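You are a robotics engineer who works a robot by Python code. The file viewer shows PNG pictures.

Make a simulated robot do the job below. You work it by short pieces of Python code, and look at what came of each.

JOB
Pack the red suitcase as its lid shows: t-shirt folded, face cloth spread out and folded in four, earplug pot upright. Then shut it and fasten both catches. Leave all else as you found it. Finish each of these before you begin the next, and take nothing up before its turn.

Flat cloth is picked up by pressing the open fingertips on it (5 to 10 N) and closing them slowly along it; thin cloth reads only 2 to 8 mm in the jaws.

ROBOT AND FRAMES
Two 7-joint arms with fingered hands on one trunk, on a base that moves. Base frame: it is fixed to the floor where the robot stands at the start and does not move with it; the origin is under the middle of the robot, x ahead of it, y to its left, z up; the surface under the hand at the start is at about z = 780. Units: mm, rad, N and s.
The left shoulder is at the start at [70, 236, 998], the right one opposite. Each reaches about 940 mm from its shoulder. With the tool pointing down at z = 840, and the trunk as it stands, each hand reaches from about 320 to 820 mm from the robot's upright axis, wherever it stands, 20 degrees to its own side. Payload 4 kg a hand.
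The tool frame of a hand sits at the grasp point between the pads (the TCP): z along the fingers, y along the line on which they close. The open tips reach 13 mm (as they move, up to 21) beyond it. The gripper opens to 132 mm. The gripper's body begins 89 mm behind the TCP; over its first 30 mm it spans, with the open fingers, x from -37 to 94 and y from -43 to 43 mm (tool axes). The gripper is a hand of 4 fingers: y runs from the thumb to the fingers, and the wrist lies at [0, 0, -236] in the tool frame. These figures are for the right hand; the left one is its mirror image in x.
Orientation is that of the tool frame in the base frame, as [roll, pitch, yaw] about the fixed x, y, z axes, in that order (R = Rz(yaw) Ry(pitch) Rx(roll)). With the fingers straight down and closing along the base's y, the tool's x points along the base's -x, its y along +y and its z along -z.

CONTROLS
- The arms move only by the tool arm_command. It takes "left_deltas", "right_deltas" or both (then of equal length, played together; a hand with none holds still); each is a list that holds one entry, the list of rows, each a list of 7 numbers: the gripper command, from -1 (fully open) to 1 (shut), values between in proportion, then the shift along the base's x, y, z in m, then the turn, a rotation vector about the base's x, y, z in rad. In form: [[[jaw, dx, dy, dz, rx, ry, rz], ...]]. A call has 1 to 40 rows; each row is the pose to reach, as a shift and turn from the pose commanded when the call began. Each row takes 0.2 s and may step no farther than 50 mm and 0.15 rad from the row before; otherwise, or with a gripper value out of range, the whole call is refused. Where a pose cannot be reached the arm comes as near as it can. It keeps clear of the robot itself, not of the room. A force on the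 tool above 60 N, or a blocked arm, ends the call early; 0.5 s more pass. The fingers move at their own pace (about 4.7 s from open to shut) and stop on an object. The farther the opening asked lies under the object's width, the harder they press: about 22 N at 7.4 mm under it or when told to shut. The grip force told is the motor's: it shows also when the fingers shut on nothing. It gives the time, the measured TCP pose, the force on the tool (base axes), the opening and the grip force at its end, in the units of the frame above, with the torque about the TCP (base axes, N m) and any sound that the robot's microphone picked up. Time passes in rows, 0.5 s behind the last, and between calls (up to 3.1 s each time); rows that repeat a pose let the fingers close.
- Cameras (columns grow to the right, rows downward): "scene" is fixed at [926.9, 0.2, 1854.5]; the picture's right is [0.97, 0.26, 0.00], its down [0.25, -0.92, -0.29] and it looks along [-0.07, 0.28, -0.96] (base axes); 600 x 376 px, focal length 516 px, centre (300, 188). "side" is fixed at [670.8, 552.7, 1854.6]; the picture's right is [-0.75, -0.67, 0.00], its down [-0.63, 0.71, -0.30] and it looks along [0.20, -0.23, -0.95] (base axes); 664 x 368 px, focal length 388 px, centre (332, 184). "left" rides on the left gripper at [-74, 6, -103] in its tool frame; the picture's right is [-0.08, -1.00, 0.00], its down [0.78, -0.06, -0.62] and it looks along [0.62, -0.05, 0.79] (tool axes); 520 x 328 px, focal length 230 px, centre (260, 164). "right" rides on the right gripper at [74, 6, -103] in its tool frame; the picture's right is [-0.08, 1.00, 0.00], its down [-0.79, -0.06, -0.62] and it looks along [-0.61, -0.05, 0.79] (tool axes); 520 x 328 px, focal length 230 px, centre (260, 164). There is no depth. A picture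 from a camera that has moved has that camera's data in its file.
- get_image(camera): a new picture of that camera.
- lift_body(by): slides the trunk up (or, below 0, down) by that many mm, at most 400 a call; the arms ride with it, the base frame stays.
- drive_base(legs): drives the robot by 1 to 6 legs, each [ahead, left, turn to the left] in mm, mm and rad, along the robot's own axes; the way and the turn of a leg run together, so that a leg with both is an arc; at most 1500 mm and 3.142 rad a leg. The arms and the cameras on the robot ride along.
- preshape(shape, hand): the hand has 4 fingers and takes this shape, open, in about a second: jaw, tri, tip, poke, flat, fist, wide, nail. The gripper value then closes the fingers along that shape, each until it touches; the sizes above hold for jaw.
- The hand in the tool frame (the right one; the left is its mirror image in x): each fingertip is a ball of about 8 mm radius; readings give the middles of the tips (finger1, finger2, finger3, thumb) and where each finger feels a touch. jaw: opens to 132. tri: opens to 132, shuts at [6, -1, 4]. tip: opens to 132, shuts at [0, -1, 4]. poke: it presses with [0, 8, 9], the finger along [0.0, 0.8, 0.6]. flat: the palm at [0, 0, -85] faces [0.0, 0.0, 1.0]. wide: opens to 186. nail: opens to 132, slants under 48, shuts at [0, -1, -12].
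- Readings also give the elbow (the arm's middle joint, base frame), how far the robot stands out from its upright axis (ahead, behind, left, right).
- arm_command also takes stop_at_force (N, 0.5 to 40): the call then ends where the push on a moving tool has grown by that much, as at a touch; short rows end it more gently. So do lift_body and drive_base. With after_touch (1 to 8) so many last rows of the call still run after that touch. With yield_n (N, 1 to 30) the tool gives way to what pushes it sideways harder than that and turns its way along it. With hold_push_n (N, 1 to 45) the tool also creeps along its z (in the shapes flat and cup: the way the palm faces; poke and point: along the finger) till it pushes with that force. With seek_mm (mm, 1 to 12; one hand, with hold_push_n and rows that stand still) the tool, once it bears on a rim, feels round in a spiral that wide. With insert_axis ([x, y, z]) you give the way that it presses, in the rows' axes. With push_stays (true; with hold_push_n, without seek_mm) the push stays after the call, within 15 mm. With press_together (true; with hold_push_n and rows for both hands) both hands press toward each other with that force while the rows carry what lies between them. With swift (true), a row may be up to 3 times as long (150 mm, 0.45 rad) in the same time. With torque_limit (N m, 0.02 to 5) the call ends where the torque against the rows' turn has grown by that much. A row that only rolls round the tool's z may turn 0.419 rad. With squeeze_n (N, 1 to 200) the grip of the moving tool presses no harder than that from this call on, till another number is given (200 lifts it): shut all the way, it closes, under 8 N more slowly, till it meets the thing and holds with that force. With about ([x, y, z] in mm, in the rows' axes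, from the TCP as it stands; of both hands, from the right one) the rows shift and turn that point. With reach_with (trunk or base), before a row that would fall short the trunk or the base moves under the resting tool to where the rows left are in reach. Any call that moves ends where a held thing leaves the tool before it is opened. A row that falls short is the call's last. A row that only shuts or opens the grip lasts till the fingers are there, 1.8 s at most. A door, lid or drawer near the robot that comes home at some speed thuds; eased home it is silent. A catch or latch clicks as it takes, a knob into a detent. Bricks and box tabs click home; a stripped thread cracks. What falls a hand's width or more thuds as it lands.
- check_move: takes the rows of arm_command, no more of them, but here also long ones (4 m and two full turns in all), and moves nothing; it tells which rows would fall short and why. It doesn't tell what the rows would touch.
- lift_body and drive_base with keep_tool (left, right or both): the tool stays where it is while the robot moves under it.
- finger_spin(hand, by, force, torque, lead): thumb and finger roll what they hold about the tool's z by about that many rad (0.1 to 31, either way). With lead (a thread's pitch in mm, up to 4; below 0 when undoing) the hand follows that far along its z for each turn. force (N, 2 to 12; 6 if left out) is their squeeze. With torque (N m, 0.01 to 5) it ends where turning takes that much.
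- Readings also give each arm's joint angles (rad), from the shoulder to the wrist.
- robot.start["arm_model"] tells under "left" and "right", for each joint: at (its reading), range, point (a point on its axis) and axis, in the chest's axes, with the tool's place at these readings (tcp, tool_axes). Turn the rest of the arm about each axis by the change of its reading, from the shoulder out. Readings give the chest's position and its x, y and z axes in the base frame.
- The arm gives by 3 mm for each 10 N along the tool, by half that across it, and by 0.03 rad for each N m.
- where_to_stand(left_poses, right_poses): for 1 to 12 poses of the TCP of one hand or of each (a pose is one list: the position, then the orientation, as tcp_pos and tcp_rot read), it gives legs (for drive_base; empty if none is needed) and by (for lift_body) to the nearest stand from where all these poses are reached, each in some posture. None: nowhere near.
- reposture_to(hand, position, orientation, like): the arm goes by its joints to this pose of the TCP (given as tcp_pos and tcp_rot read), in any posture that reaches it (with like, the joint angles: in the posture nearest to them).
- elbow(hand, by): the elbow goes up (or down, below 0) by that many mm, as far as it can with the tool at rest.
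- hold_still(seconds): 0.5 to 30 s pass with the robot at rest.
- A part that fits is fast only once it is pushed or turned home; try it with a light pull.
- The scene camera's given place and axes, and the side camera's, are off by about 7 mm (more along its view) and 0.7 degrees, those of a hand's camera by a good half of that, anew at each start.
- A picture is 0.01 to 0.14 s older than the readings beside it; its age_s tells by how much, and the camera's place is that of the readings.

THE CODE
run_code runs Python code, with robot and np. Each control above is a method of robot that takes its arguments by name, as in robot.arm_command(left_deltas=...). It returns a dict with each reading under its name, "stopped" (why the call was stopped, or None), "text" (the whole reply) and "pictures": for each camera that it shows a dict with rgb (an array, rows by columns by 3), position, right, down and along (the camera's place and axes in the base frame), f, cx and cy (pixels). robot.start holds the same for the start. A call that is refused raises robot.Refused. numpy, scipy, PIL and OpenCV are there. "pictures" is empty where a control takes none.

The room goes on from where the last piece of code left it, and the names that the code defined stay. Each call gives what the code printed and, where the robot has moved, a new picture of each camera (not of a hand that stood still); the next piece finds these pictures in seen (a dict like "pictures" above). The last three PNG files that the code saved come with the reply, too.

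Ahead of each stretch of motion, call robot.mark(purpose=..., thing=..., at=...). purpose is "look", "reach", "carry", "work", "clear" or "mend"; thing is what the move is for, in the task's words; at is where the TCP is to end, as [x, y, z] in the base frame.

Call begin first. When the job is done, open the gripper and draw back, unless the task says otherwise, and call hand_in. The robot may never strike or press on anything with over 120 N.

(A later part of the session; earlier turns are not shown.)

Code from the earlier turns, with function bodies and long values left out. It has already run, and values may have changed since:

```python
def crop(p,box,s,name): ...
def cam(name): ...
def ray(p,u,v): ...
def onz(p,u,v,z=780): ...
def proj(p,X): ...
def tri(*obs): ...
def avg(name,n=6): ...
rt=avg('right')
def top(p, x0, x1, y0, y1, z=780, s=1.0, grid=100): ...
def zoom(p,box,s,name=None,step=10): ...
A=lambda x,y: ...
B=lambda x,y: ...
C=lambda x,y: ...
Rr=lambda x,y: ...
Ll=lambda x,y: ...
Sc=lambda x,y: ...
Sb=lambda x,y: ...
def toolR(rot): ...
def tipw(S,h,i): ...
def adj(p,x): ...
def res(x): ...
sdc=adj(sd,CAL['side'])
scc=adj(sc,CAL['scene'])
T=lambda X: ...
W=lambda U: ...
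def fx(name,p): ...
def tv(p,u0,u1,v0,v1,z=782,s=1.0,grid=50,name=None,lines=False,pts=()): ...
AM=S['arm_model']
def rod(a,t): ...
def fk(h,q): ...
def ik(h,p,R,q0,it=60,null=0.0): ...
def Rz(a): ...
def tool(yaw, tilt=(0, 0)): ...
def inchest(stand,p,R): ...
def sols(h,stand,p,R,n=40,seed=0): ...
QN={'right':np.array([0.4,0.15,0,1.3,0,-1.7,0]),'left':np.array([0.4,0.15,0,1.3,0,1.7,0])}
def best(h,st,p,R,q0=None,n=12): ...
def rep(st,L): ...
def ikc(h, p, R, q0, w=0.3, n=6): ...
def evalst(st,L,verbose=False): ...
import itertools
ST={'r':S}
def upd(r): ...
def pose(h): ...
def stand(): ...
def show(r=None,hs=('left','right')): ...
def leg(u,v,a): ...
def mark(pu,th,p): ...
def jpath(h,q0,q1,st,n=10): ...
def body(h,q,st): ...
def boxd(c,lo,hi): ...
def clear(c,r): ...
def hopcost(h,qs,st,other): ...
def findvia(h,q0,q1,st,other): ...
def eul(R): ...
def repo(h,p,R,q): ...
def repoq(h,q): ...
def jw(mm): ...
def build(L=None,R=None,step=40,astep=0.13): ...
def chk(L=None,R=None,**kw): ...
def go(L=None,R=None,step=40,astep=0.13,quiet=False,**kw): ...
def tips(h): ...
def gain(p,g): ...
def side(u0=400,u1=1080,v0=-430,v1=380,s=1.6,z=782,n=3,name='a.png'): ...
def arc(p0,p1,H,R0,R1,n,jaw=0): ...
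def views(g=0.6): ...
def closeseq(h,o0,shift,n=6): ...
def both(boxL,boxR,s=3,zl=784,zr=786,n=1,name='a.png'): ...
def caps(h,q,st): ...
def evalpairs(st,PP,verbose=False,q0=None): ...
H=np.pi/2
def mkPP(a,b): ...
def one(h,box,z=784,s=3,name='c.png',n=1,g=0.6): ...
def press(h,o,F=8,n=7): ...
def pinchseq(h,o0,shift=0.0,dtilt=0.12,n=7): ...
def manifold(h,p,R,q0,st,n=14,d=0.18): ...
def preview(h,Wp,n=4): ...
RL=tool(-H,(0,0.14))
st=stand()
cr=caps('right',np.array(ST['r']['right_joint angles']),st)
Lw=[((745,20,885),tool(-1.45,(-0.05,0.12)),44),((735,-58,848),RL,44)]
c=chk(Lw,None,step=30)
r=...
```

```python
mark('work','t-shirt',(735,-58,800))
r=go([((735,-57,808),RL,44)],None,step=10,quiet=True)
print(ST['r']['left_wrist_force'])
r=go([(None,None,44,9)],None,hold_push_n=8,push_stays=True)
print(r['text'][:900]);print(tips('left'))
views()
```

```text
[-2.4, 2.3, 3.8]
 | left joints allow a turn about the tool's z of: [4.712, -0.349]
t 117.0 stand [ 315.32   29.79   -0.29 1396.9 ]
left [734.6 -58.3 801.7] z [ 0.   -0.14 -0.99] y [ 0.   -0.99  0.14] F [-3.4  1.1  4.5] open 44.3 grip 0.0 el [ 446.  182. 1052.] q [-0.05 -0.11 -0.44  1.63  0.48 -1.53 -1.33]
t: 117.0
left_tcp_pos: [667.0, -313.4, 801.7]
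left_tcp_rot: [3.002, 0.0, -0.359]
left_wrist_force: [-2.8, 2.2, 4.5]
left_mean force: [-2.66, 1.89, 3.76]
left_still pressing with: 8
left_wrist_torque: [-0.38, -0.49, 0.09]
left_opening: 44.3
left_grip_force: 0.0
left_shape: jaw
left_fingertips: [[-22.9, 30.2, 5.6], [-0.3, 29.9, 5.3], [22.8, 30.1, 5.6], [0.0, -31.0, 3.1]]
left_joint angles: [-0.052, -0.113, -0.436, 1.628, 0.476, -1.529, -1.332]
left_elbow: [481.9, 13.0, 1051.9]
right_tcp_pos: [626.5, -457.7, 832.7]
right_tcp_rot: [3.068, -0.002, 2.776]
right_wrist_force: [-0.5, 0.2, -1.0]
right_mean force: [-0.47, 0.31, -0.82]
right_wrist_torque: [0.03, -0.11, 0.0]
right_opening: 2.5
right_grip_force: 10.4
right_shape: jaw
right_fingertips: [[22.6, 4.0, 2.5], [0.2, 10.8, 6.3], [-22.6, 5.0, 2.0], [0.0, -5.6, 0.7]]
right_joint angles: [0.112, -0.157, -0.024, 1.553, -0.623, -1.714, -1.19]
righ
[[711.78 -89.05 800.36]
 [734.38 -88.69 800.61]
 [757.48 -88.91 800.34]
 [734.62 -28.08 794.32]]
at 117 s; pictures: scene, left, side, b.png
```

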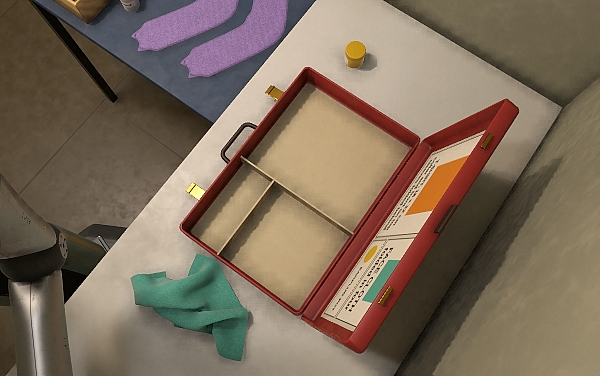

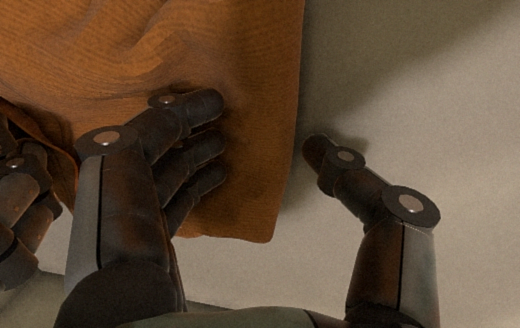

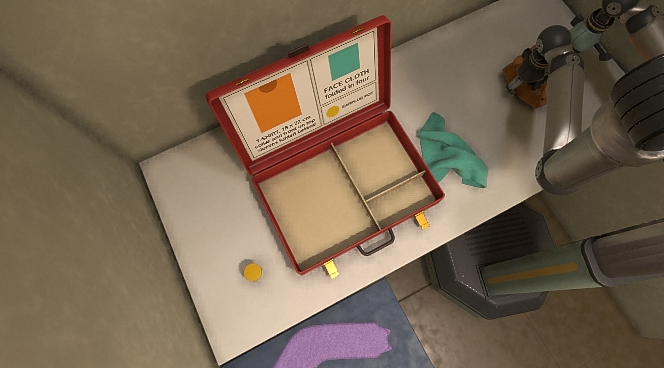

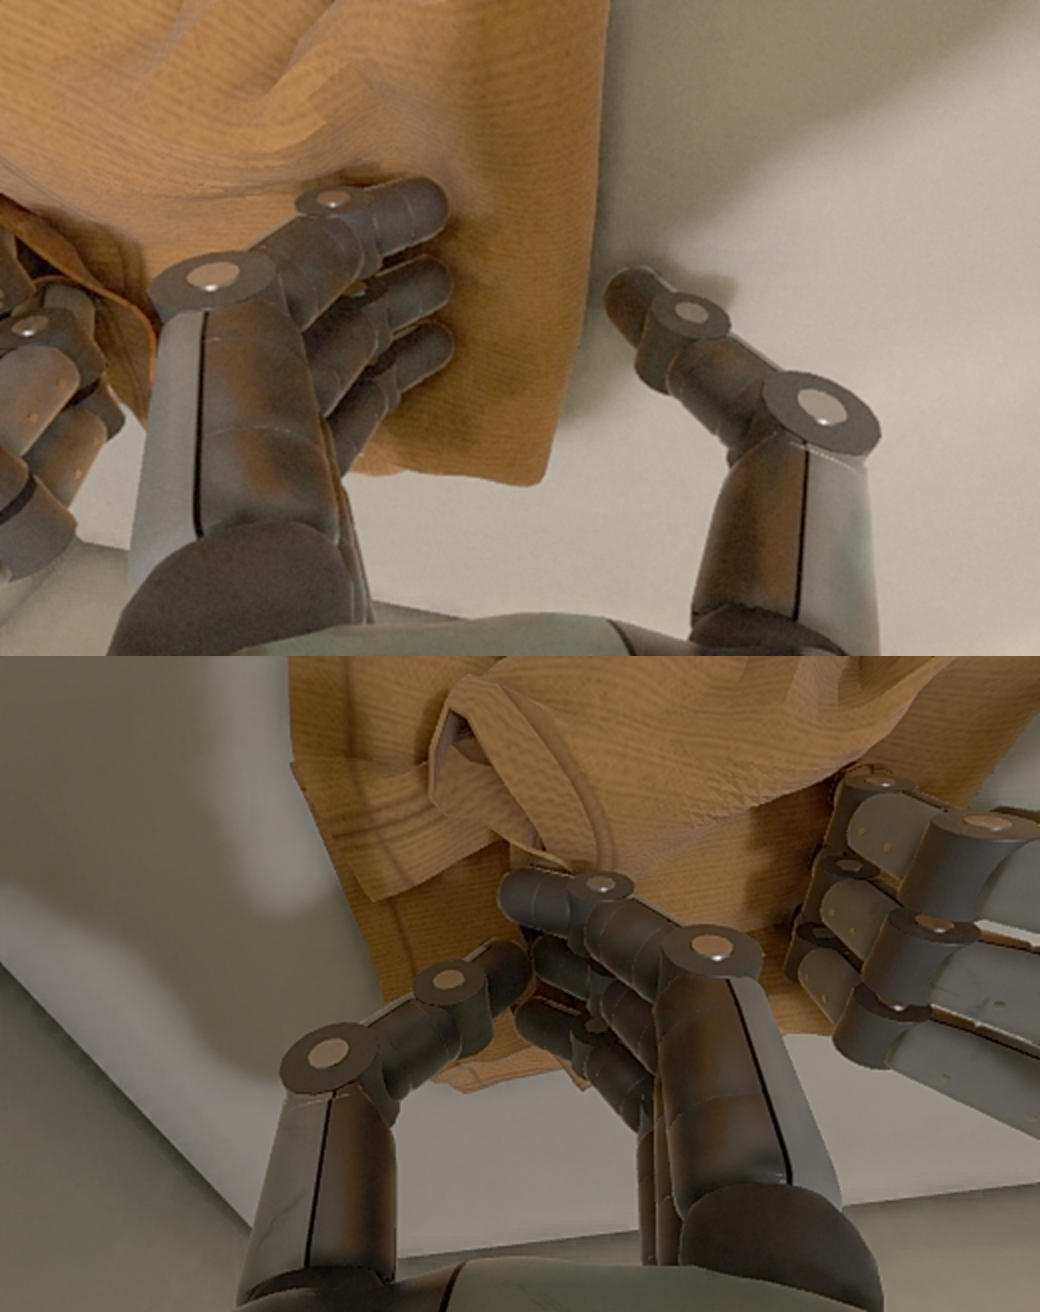

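```python
mark('work','t-shirt',(747,-285,806))
Rw=[((747,-208,816),tool(H,(0,0)),0,2),((747,-217,809),tool(H,(0,0.08)),14,2),((747,-228,806),tool(H,(0,0.15)),30,3),((747,-280,805),None,36,6),((747,-290,830),None,44,2),((750,-262,870),tool(H,(0,0.0)),60,3)]
preview('right',Rw);c=chk(None,Rw)
if 'every row' in c['text']:
    r=go(None,Rw);show(None,('left',))
    one('right',(620,900,-330,-30),z=792);views();p=fx('side',avg('side',3));tv(gain(p,0.7),600,900,-330,10,s=3.5,z=795,grid=25,name='a.png')
```

```text
right [ 747. -208.  816.] True [ 0.14 -0.07 -0.17  1.48 -0.59 -1.65 -1.1 ] el [ 397. -212. 1059.]
right [ 747. -217.  809.] True [ 0.16  0.   -0.28  1.46 -0.56 -1.63 -1.03] el [ 398. -234. 1060.]
right [ 747. -228.  806.] True [ 0.19  0.06 -0.37  1.45 -0.53 -1.63 -0.98] el [ 401. -252. 1062.]
right [ 747. -280.  805.] True [ 0.19  0.09 -0.26  1.44 -0.57 -1.61 -1.05] el [ 398. -266. 1063.]
right [ 747. -290.  830.] True [ 0.18  0.06 -0.18  1.51 -0.6  -1.68 -1.1 ] el [ 398. -257. 1061.]
right [ 750. -262.  870.] True [ 0.17 -0.14  0.04  1.6  -0.64 -1.82 -1.26] el [ 411. -197. 1063.]
rows 18
every row is in reach
right fingertips at the last pose, as now bent (base frame): [[589.0, -497.0, 867.0], [613.0, -499.0, 864.0], [633.0, -513.0, 867.0], [608.0, -514.0, 869.0]]
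 | right joints allow a turn about the tool's z of: [5.585, -0.175]
t 121.2 stand [ 315.32   29.79   -0.29 1396.9 ]
right [ 749.4 -261.5  869.8] z [ 0. -0. -1.] y [-0.  1. -0.] F [-0.5 -0.2 -0.9] open 58.9 grip 0.0 el [ 409. -193. 1061.] q [ 0.15 -0.14  0.05  1.64 -0.65 -1.82 -1.26]
t 121.2 stand [ 315.32   29.79   -0.29 1396.9 ]
left [735.  -58.8 798.2] z [ 0.   -0.14 -0.99] y [-0.   -0.99  0.14] F [-3.9  1.6  7.7] open 44.6 grip 0.0 el [ 445.  179. 1053.] q [-0.06 -0.12 -0.42  1.62  0.47 -1.51 -1.34]
at 121 s; pictures: scene, right, left, side, c.png, b.png, a.png
```

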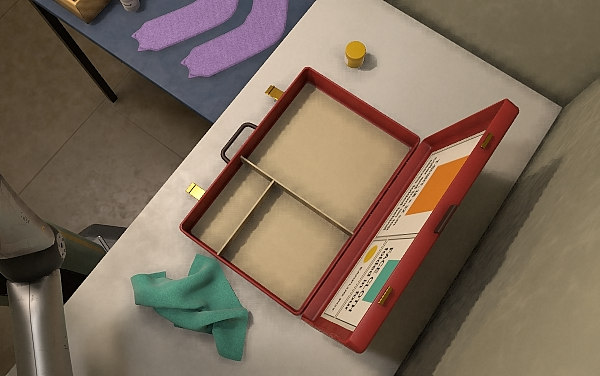

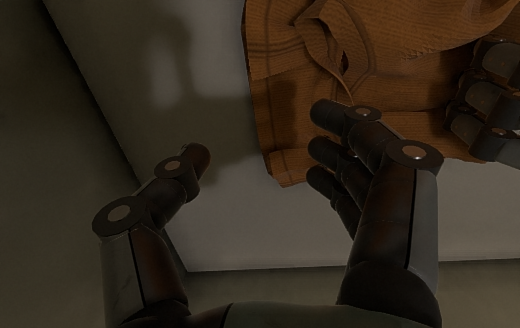

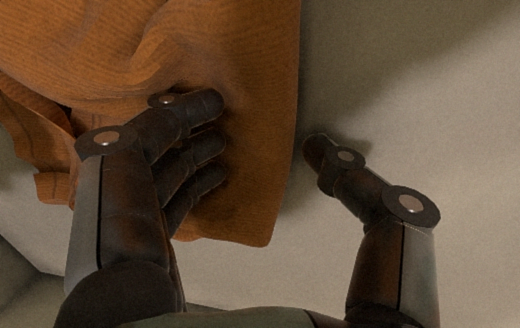

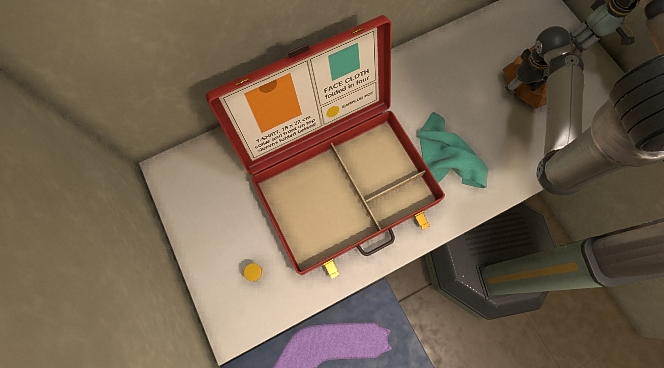

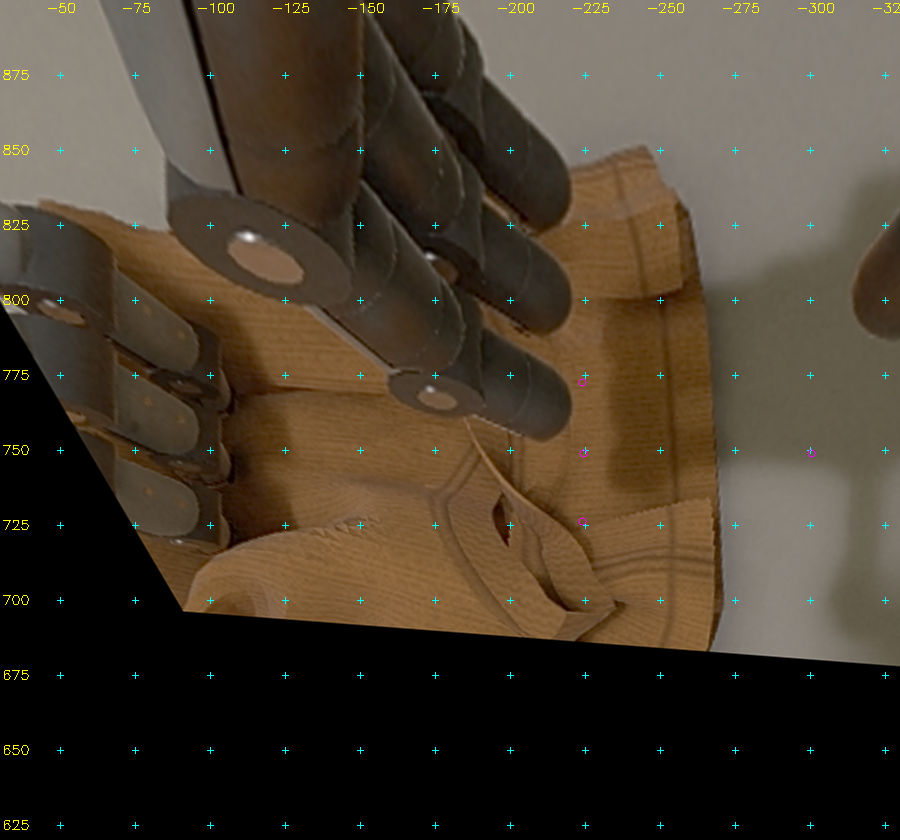

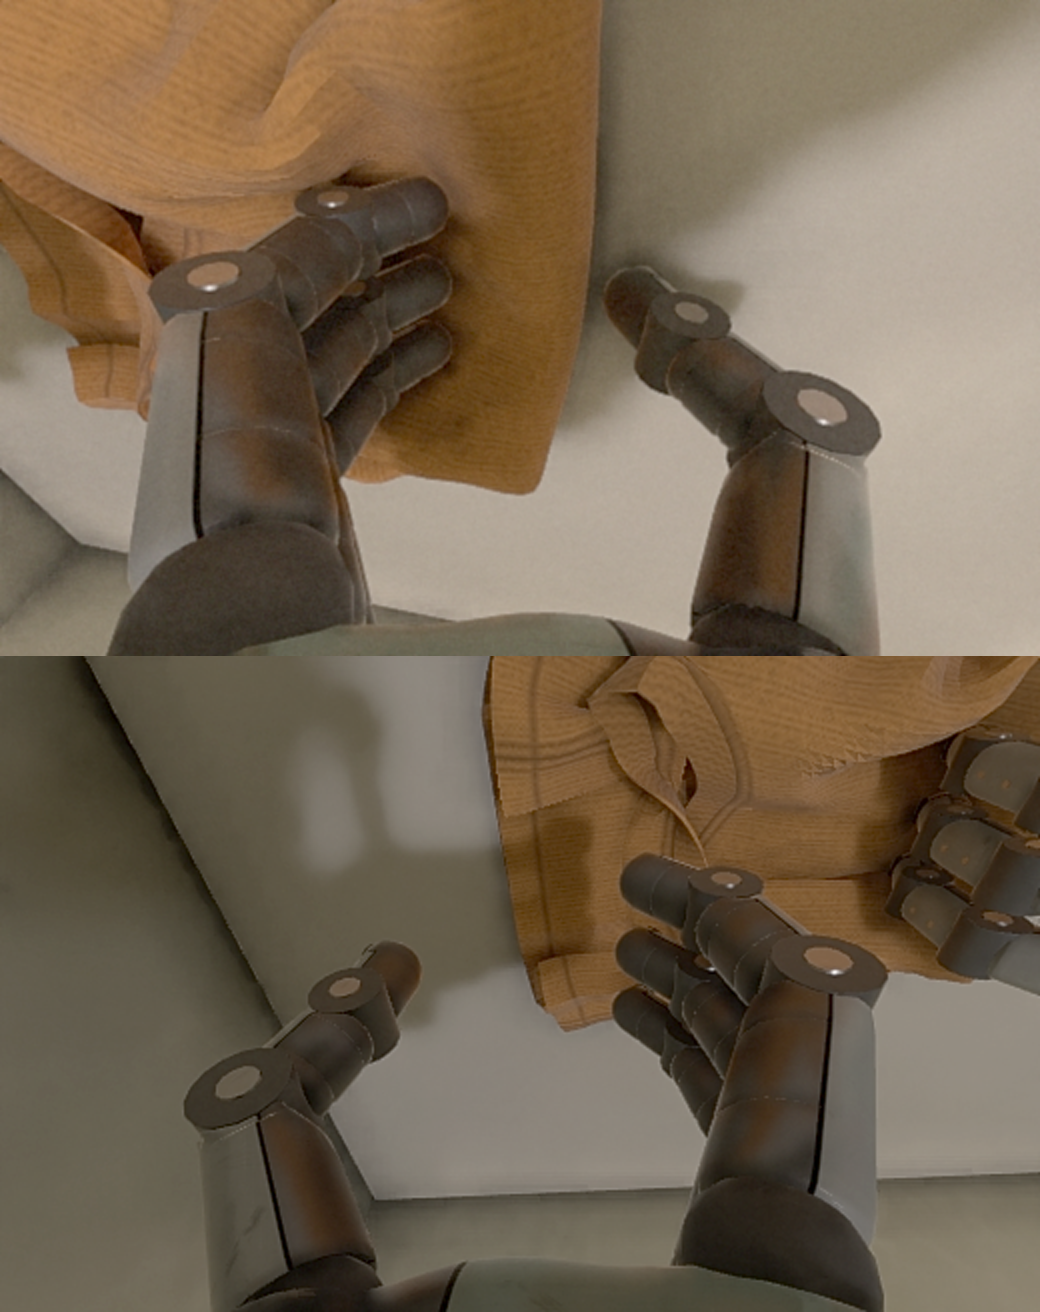

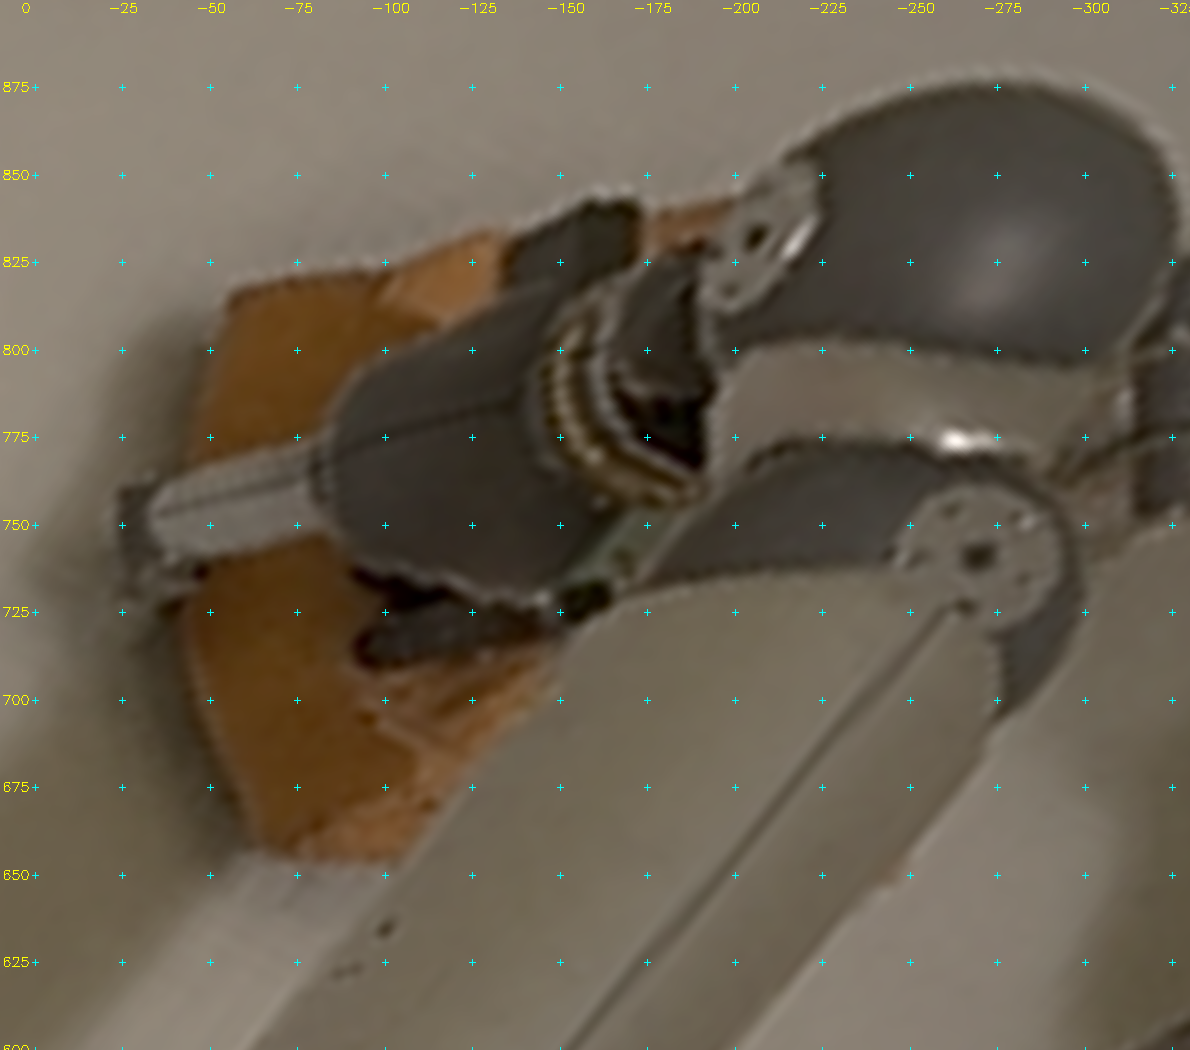

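```python
pr=avg('right',5);zoom(gain(pr,0.45),(230,0,480,210),5,'a.png',20)
pl=avg('left',5);zoom(gain(pl,0.5),(0,40,160,240),5,'b.png',20)
```

```text
at 121 s; pictures: a.png, b.png
```

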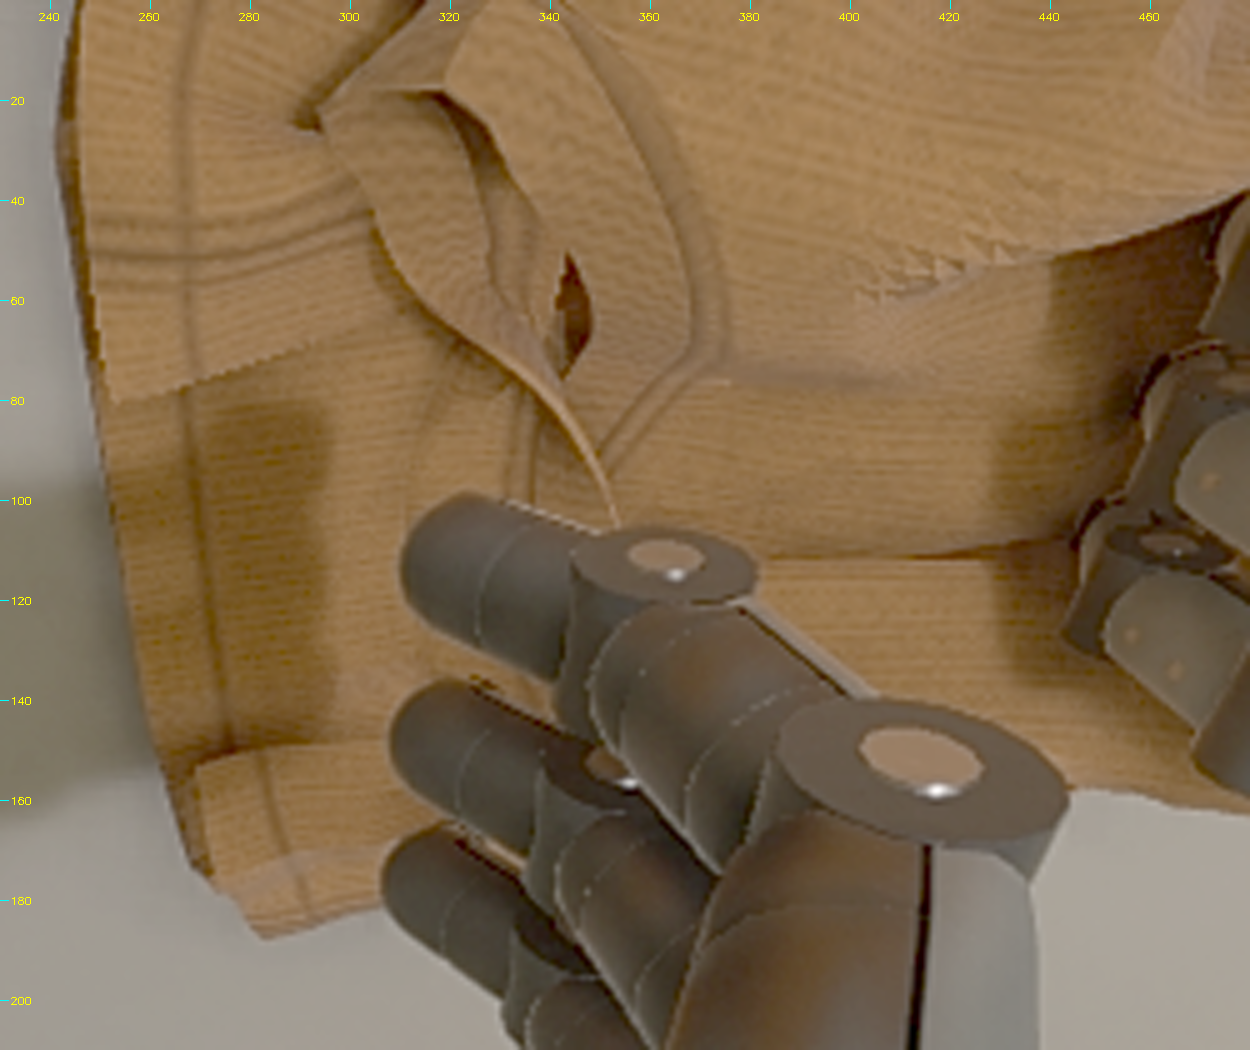

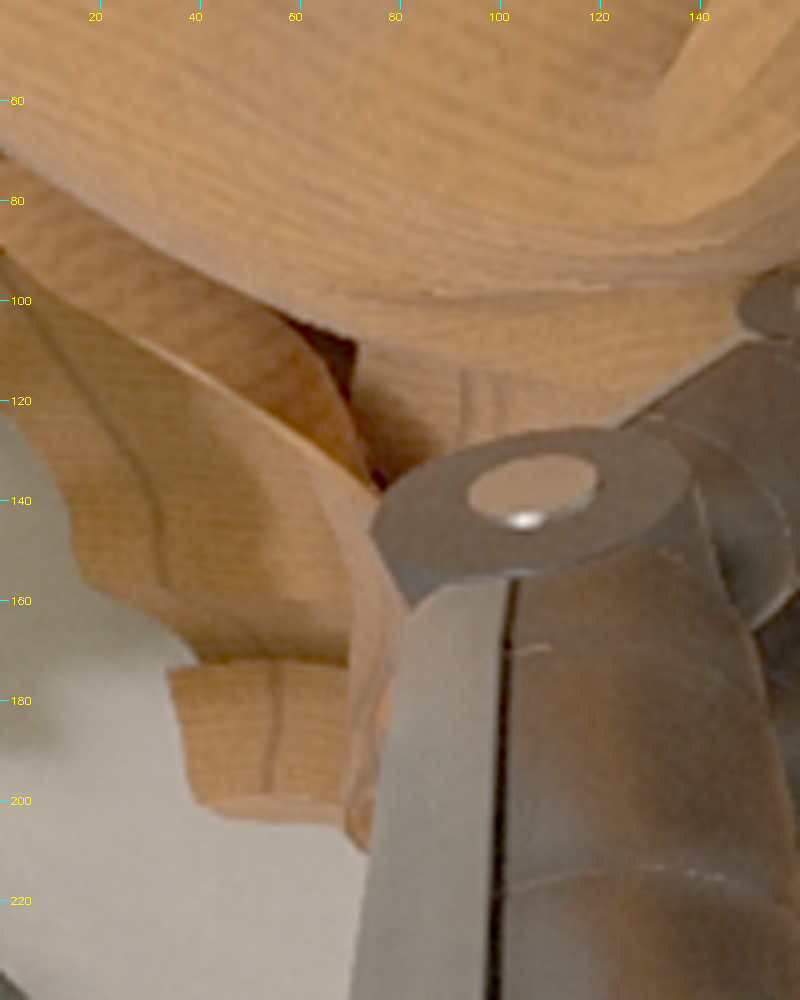

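```python
mark('mend','t-shirt',(768,-280,808))
R3=tool(H,(0,0.2))
Rw=[((766,-223,828),R3,40,4),((766,-220,811),R3,40,2)]
c=chk(None,Rw)
if 'every row' in c['text']:
    r=go(None,Rw)
    r=go(None,[(None,None,40,6)],hold_push_n=2)
    zoom(gain(avg('right',1),0.45),(200,0,480,230),4,'a.png',20)
    p,R=pose('right')
    r=go(None,[(p+[0,-58,0],None,40,10)],hold_push_n=2)
    zoom(gain(avg('right',1),0.45),(200,0,520,230),4,'b.png',20)
```

```text
rows 6
every row is in reach
right fingertips at the last pose, as now bent (base frame): [[631.0, -435.0, 799.0], [652.0, -443.0, 799.0], [674.0, -451.0, 799.0], [626.0, -513.0, 815.0]]
 | right joints allow a turn about the tool's z of: [4.014, -2.967]
t 122.9 stand [ 315.32   29.79   -0.29 1396.9 ]
right [ 766.3 -220.8  811.4] z [-0.   -0.2  -0.98] y [ 0.    0.98 -0.2 ] F [-0.6 -0.6  0.5] open 39.4 grip 0.0 el [ 424. -255. 1067.] q [ 0.25  0.06 -0.44  1.41 -0.55 -1.65 -0.9 ]
 | right joints allow a turn about the tool's z of: [4.014, -2.967]
t 124.6 stand [ 315.32   29.79   -0.29 1396.8 ]
right [ 766.  -221.   807.9] z [-0.   -0.19 -0.98] y [ 0.    0.98 -0.19] F [-0.3  0.2  0.7] open 39.7 grip 0.1 el [ 424. -256. 1068.] q [ 0.25  0.06 -0.44  1.4  -0.55 -1.64 -0.9 ]
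 | right joints allow a turn about the tool's z of: [4.363, -4.014]
t 127.1 stand [ 315.32   29.79   -0.29 1396.8 ]
right [ 765.9 -280.1  803. ] z [-0.   -0.19 -0.98] y [ 0.    0.98 -0.19] F [-0.3  0.1 -0.6] open 39.7 grip 0.1 el [ 419. -276. 1069.] q [ 0.25  0.11 -0.33  1.38 -0.59 -1.59 -0.96]
at 127 s; pictures: scene, right, side, a.png, b.png
```

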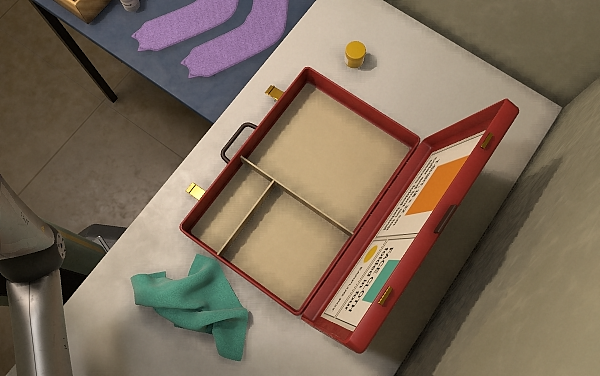

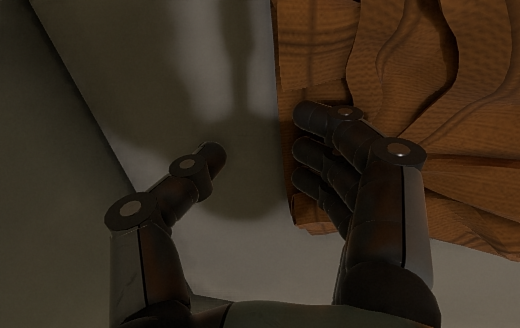

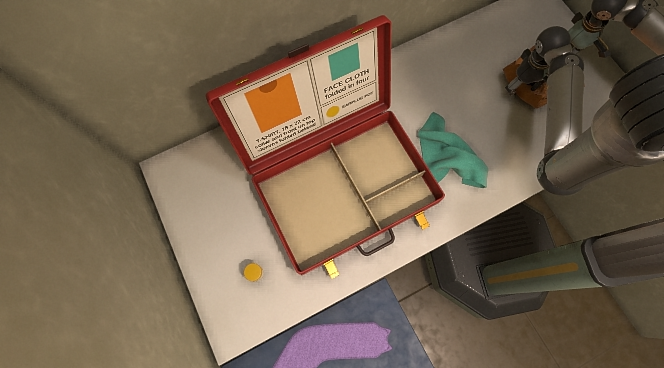

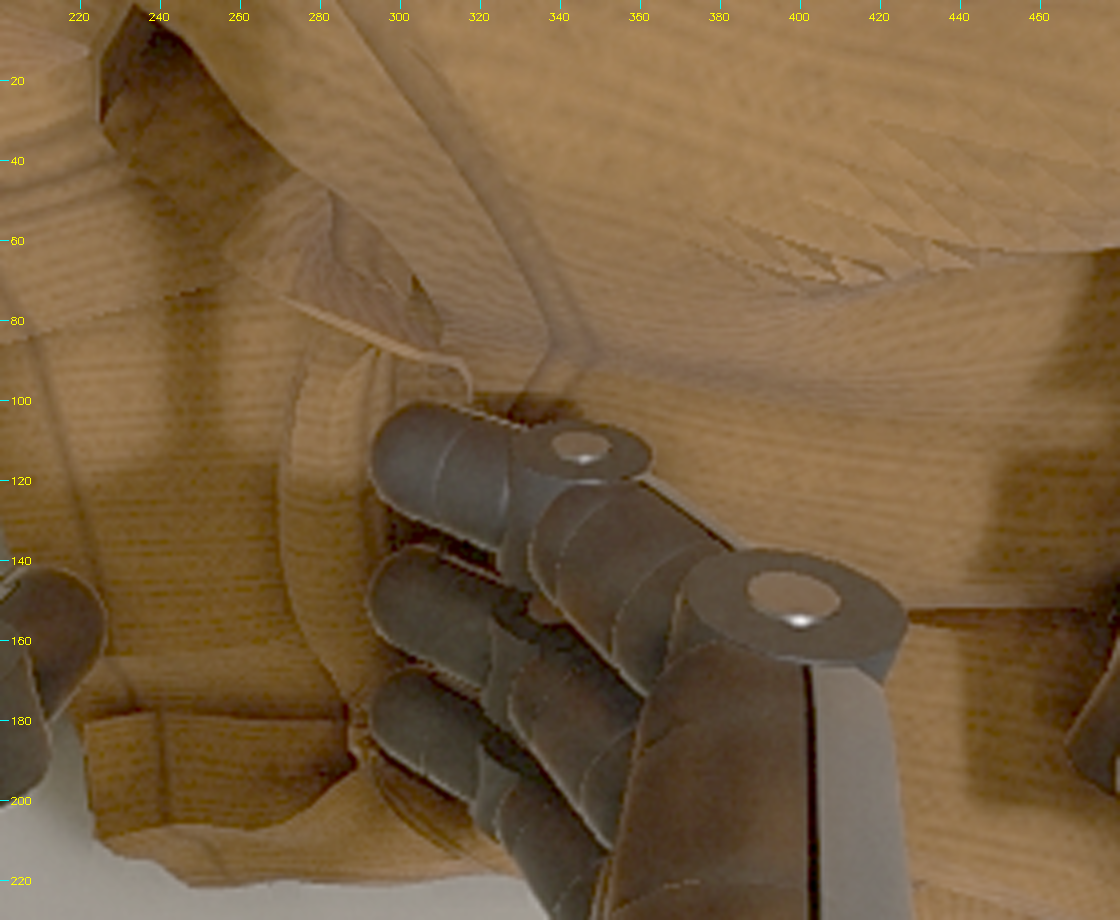

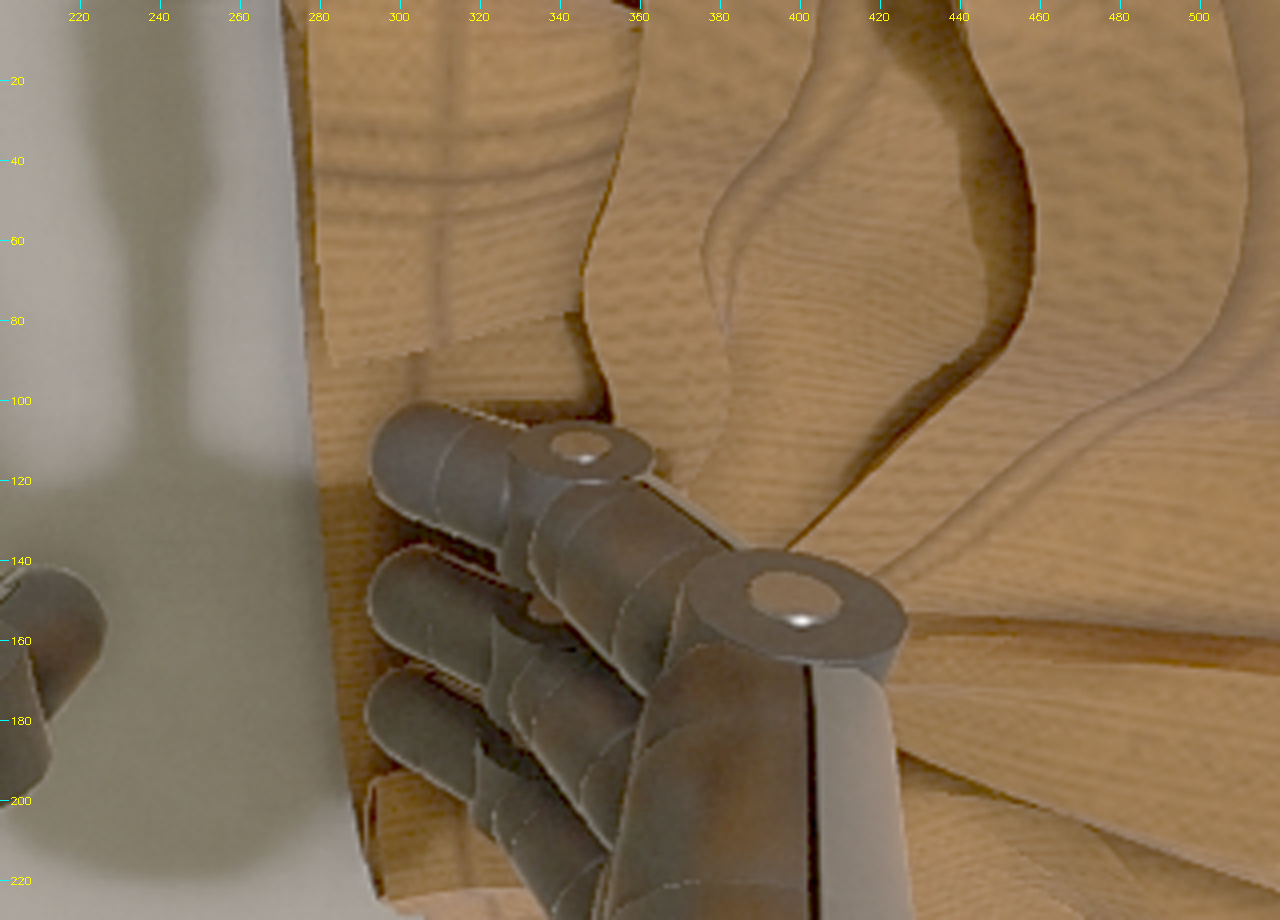

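```python
mark('reach','t-shirt',(748,-243,798))
r=go(None,[((762,-284,825),None,44,2),((748,-262,862),tool(H,(0,0)),46,3)])
pr=one('right',(620,900,-330,-30),z=792,n=3);zoom(gain(pr,0.45),(200,0,520,230),4,'b.png',20)
zoom(gain(avg('left',3),0.5),(0,0,320,260),4,'a.png',20)
```

```text
| right joints allow a turn about the tool's z of: [5.585, -0.349]
t 128.6 stand [ 315.32   29.79   -0.29 1396.8 ]
right [ 748.4 -262.3  862.5] z [ 0.   -0.01 -1.  ] y [-0.    1.   -0.01] F [-0.4  0.1 -0.8] open 45.6 grip 0.1 el [ 409. -197. 1061.] q [ 0.15 -0.13  0.05  1.62 -0.69 -1.8  -1.21]
at 129 s; pictures: scene, right, side, c.png, b.png, a.png
```

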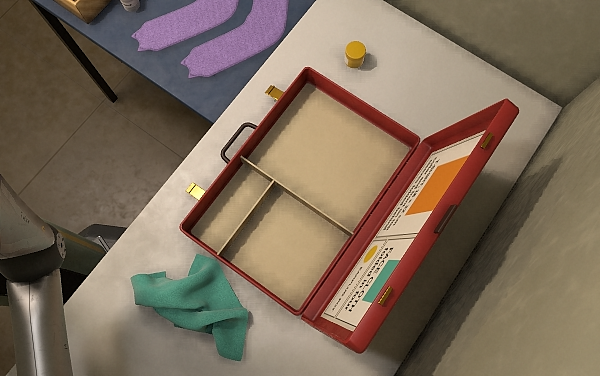

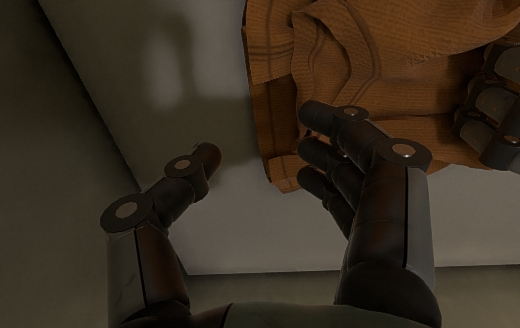

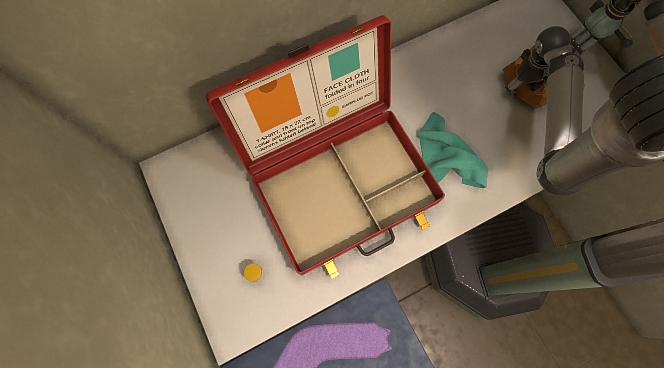

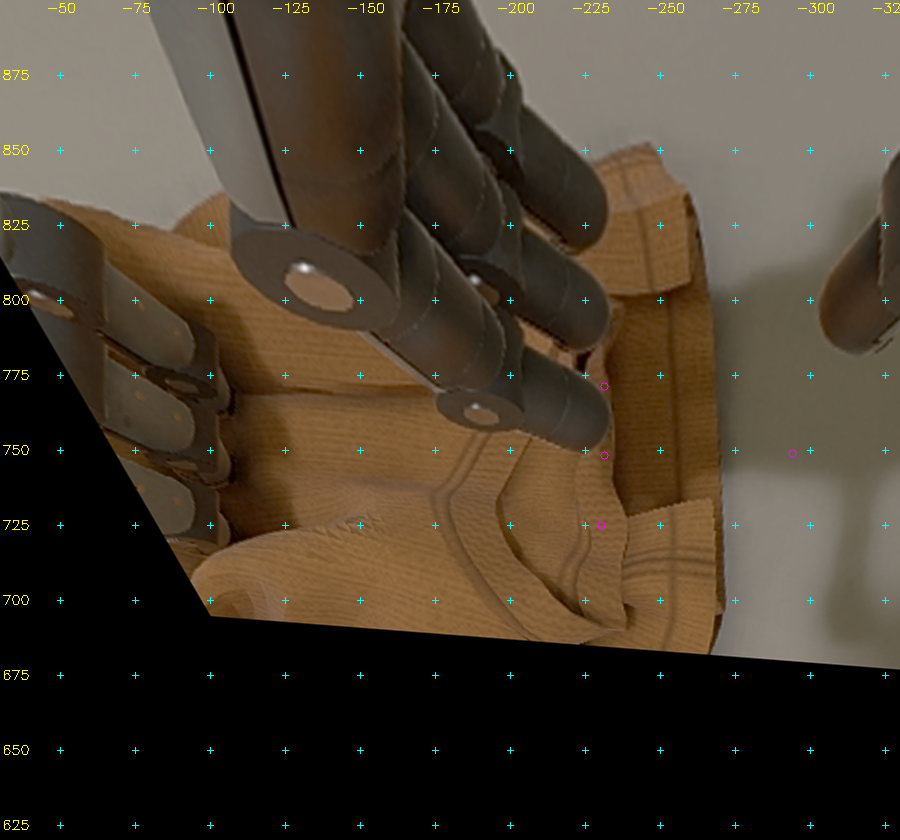

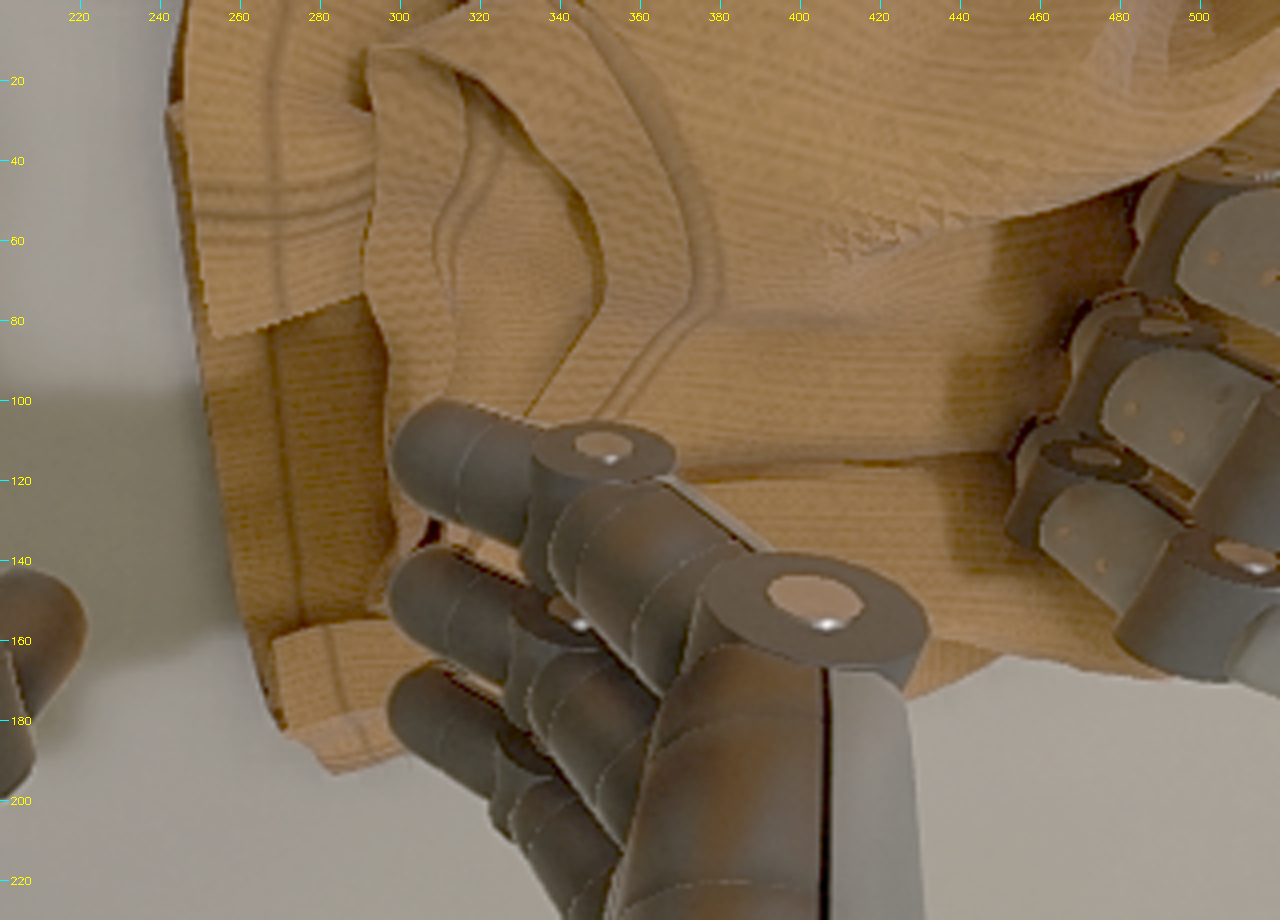

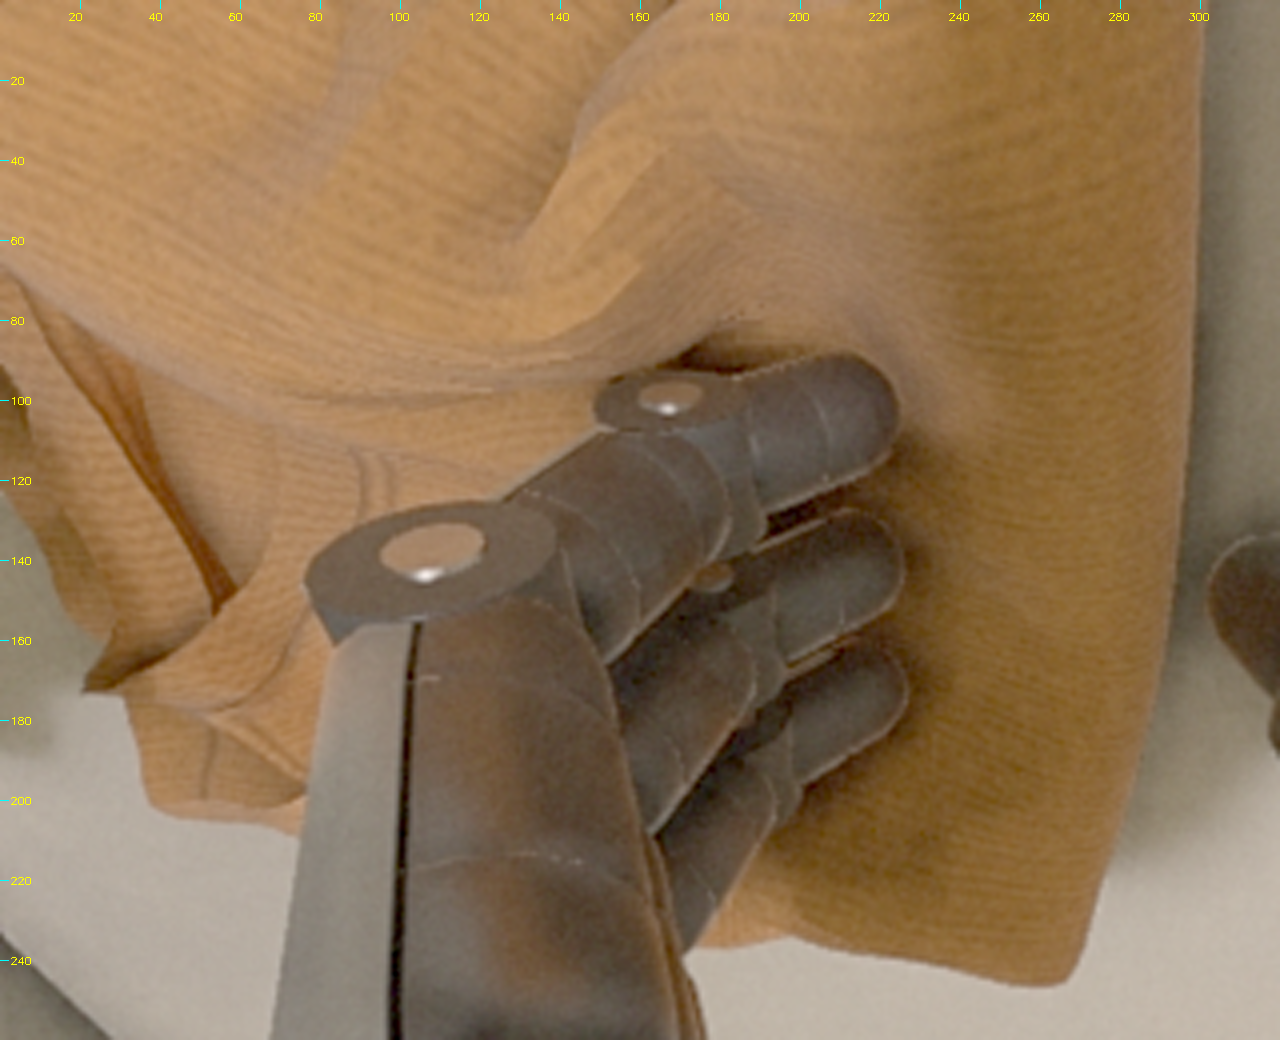

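```python
for uv in((364,9),(447,40)):print('leg foot',T(onz(rt,*uv,0)).round())
print('blue edge',[ (z,T(onz(sdc,230+777/5,100+888/5,z)).round(),T(onz(scc,150/4,0,z)).round(),T(onz(scc,853/4,495/4,z)).round()) for z in(740,760)])
def score(st,PP,q0=None,verbose=False):
    qs=dict(q0 or QN);worst=9
    for pr in PP:
        for h,w in zip(('left','right'),pr):
            if w is None:continue
            pc,Rc=inchest(st,w[0],w[1]);q,ok=ikc(h,pc,Rc,qs[h],n=3);lo,hi=AM[h]['rg'].T
            if not ok:
                if verbose:print(h,w[0],'FAIL')
                worst=-1;continue
            qs[h]=q;lo=lo.copy();lo[1]=-0.2;lo[3]=0.35
            worst=min(worst,np.minimum(q-lo,hi-q).min())
            if verbose:print('  ',h,np.round(w[0]),q,'el',caps(h,q,st)[0][10].round())
    return round(float(worst),2)
PC=[(((607,671,900),tool(-0.09,(-0.2,0))),((769,671,900),tool(np.pi-0.09,(-0.05,0)))),(((607,671,805),tool(-0.09,(-0.2,0))),((769,671,803),tool(np.pi-0.09,(0,0))))]
q0={h:np.array(ST['r'][h+'_joint angles']) for h in QN}
o=[(score(st,PC,q0),st) for st in itertools.product((260,300,330),(200,250),(0.6,0.75,0.9,1.05),(1397,))]
o.sort(reverse=True);print(o[:10]);score(o[0][1],PC,q0,True);print(evalpairs(o[0][1],PC,True,q0))
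```

```text
leg foot [409. 614.   0.]
leg foot [ 408. 1027.    0.]
blue edge [(740, array([434., 585., 740.]), array([-146.,  597.,  740.]), array([421., 589., 740.])), (760, array([434., 588., 760.]), array([-128.,  592.,  760.]), array([429., 584., 760.]))]
[(0.06, (330, 250, 0.9, 1397)), (0.03, (300, 250, 0.9, 1397)), (0.01, (330, 200, 0.9, 1397)), (-0.0, (330, 250, 1.05, 1397)), (-0.01, (260, 250, 0.9, 1397)), (-0.02, (330, 250, 0.75, 1397)), (-0.03, (330, 200, 1.05, 1397)), (-0.04, (300, 250, 1.05, 1397)), (-0.04, (300, 250, 0.75, 1397)), (-0.05, (300, 200, 1.05, 1397))]
   left [607 671 900] [ 0.1  -0.14 -0.29  1.72  0.06 -1.7  -0.75] el [ 275.  463. 1060.]
   right [769 671 900] [ 0.55 -0.14 -0.11  1.13 -0.82 -1.72 -1.18] el [ 645.  350. 1121.]
   left [607 671 805] [ 0.09 -0.12 -0.23  1.47 -0.25 -1.43 -0.51] el [ 265.  469. 1058.]
   right [769 671 803] [ 0.64 -0.05 -0.32  0.77 -0.72 -1.34 -1.16] el [ 681.  353. 1137.]
   left [607 671 900] True [ 0.1  -0.14 -0.29  1.72  0.06 -1.7  -0.75] el [ 275.  463. 1060.] wall 226
   right [769 671 900] True [ 0.55 -0.14 -0.11  1.13 -0.82 -1.72 -1.18] el [ 645.  350. 1121.] wall 5
   gap 82
   left [607 671 805] True [ 0.09 -0.12 -0.23  1.47 -0.25 -1.43 -0.51] el [ 265.  469. 1058.] wall 226
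   right [769 671 803] True [ 0.64 -0.05 -0.32  0.77 -0.72 -1.34 -1.16] el [ 681.  353. 1137.] wall -7
   gap 88
(0, 0.26, 82, -7)
at 129 s; pictures: none, as the robot has not moved
```

```python
R4=tool(H,(0,-0.07))
Rw=[((760,-243,812),R4,32),((760,-242,801),R4,32),((760,-230,795),tool(H,(0,-0.15)),0),((760,-230,900),tool(H,(-0.1,-0.05)),0)]
preview('right',Rw);c=chk(None,Rw)
for q in manifold('right',(760,-230,795),tool(H,(0,-0.15)),np.array(ST['r']['right_joint angles']),stand(),n=20)[::3]:print(q,caps('right',q,stand())[0][10].round())
```

```text
right [ 760. -243.  812.] True [ 0.2  -0.1   0.02  1.4  -0.67 -1.63 -1.19] el [ 417. -211. 1064.]
right [ 760. -242.  801.] True [ 0.2  -0.08 -0.01  1.37 -0.65 -1.59 -1.18] el [ 416. -217. 1064.]
right [ 760. -230.  795.] True [ 0.2  -0.13  0.08  1.33 -0.68 -1.58 -1.23] el [ 421. -203. 1066.]
right [ 760. -230.  900.] True [ 0.13 -0.23  0.08  1.71 -0.73 -1.82 -1.22] el [ 408. -164. 1066.]
rows 7
every row is in reach
right fingertips at the last pose, as now bent (base frame): [[620.0, -446.0, 894.0], [642.0, -454.0, 896.0], [663.0, -462.0, 898.0], [620.0, -513.0, 894.0]]
[ 1.04  0.44 -1.66  1.25 -1.04 -0.21  0.44] [ 547. -413. 1230.]
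[ 0.84  0.43 -1.28  1.2  -1.2  -0.43  0.26] [ 519. -402. 1186.]
[ 0.66  0.36 -0.9   1.15 -1.33 -0.68  0.09] [ 495. -376. 1147.]
[ 0.52  0.25 -0.53  1.12 -1.41 -0.97 -0.09] [ 477. -337. 1114.]
[ 0.41  0.09 -0.19  1.11 -1.43 -1.26 -0.31] [ 464. -290. 1092.]
[ 0.32 -0.04  0.05  1.18 -1.27 -1.48 -0.63] [ 450. -243. 1078.]
[ 0.24 -0.11  0.1   1.28 -0.93 -1.57 -1.  ] [ 432. -214. 1069.]
[ 0.19 -0.14  0.06  1.36 -0.54 -1.59 -1.35] [ 417. -199. 1065.]
[ 0.16 -0.15 -0.01  1.39 -0.13 -1.59 -1.69] [ 410. -191. 1063.]
[ 0.17 -0.16 -0.09  1.38  0.29 -1.59 -2.03] [ 413. -187. 1064.]
[ 0.2  -0.17 -0.14  1.33  0.69 -1.58 -2.37] [ 427. -183. 1069.]
[ 0.27 -0.22 -0.14  1.24  1.07 -1.55 -2.74] [ 450. -175. 1080.]
at 129 s; pictures: scene, side
```

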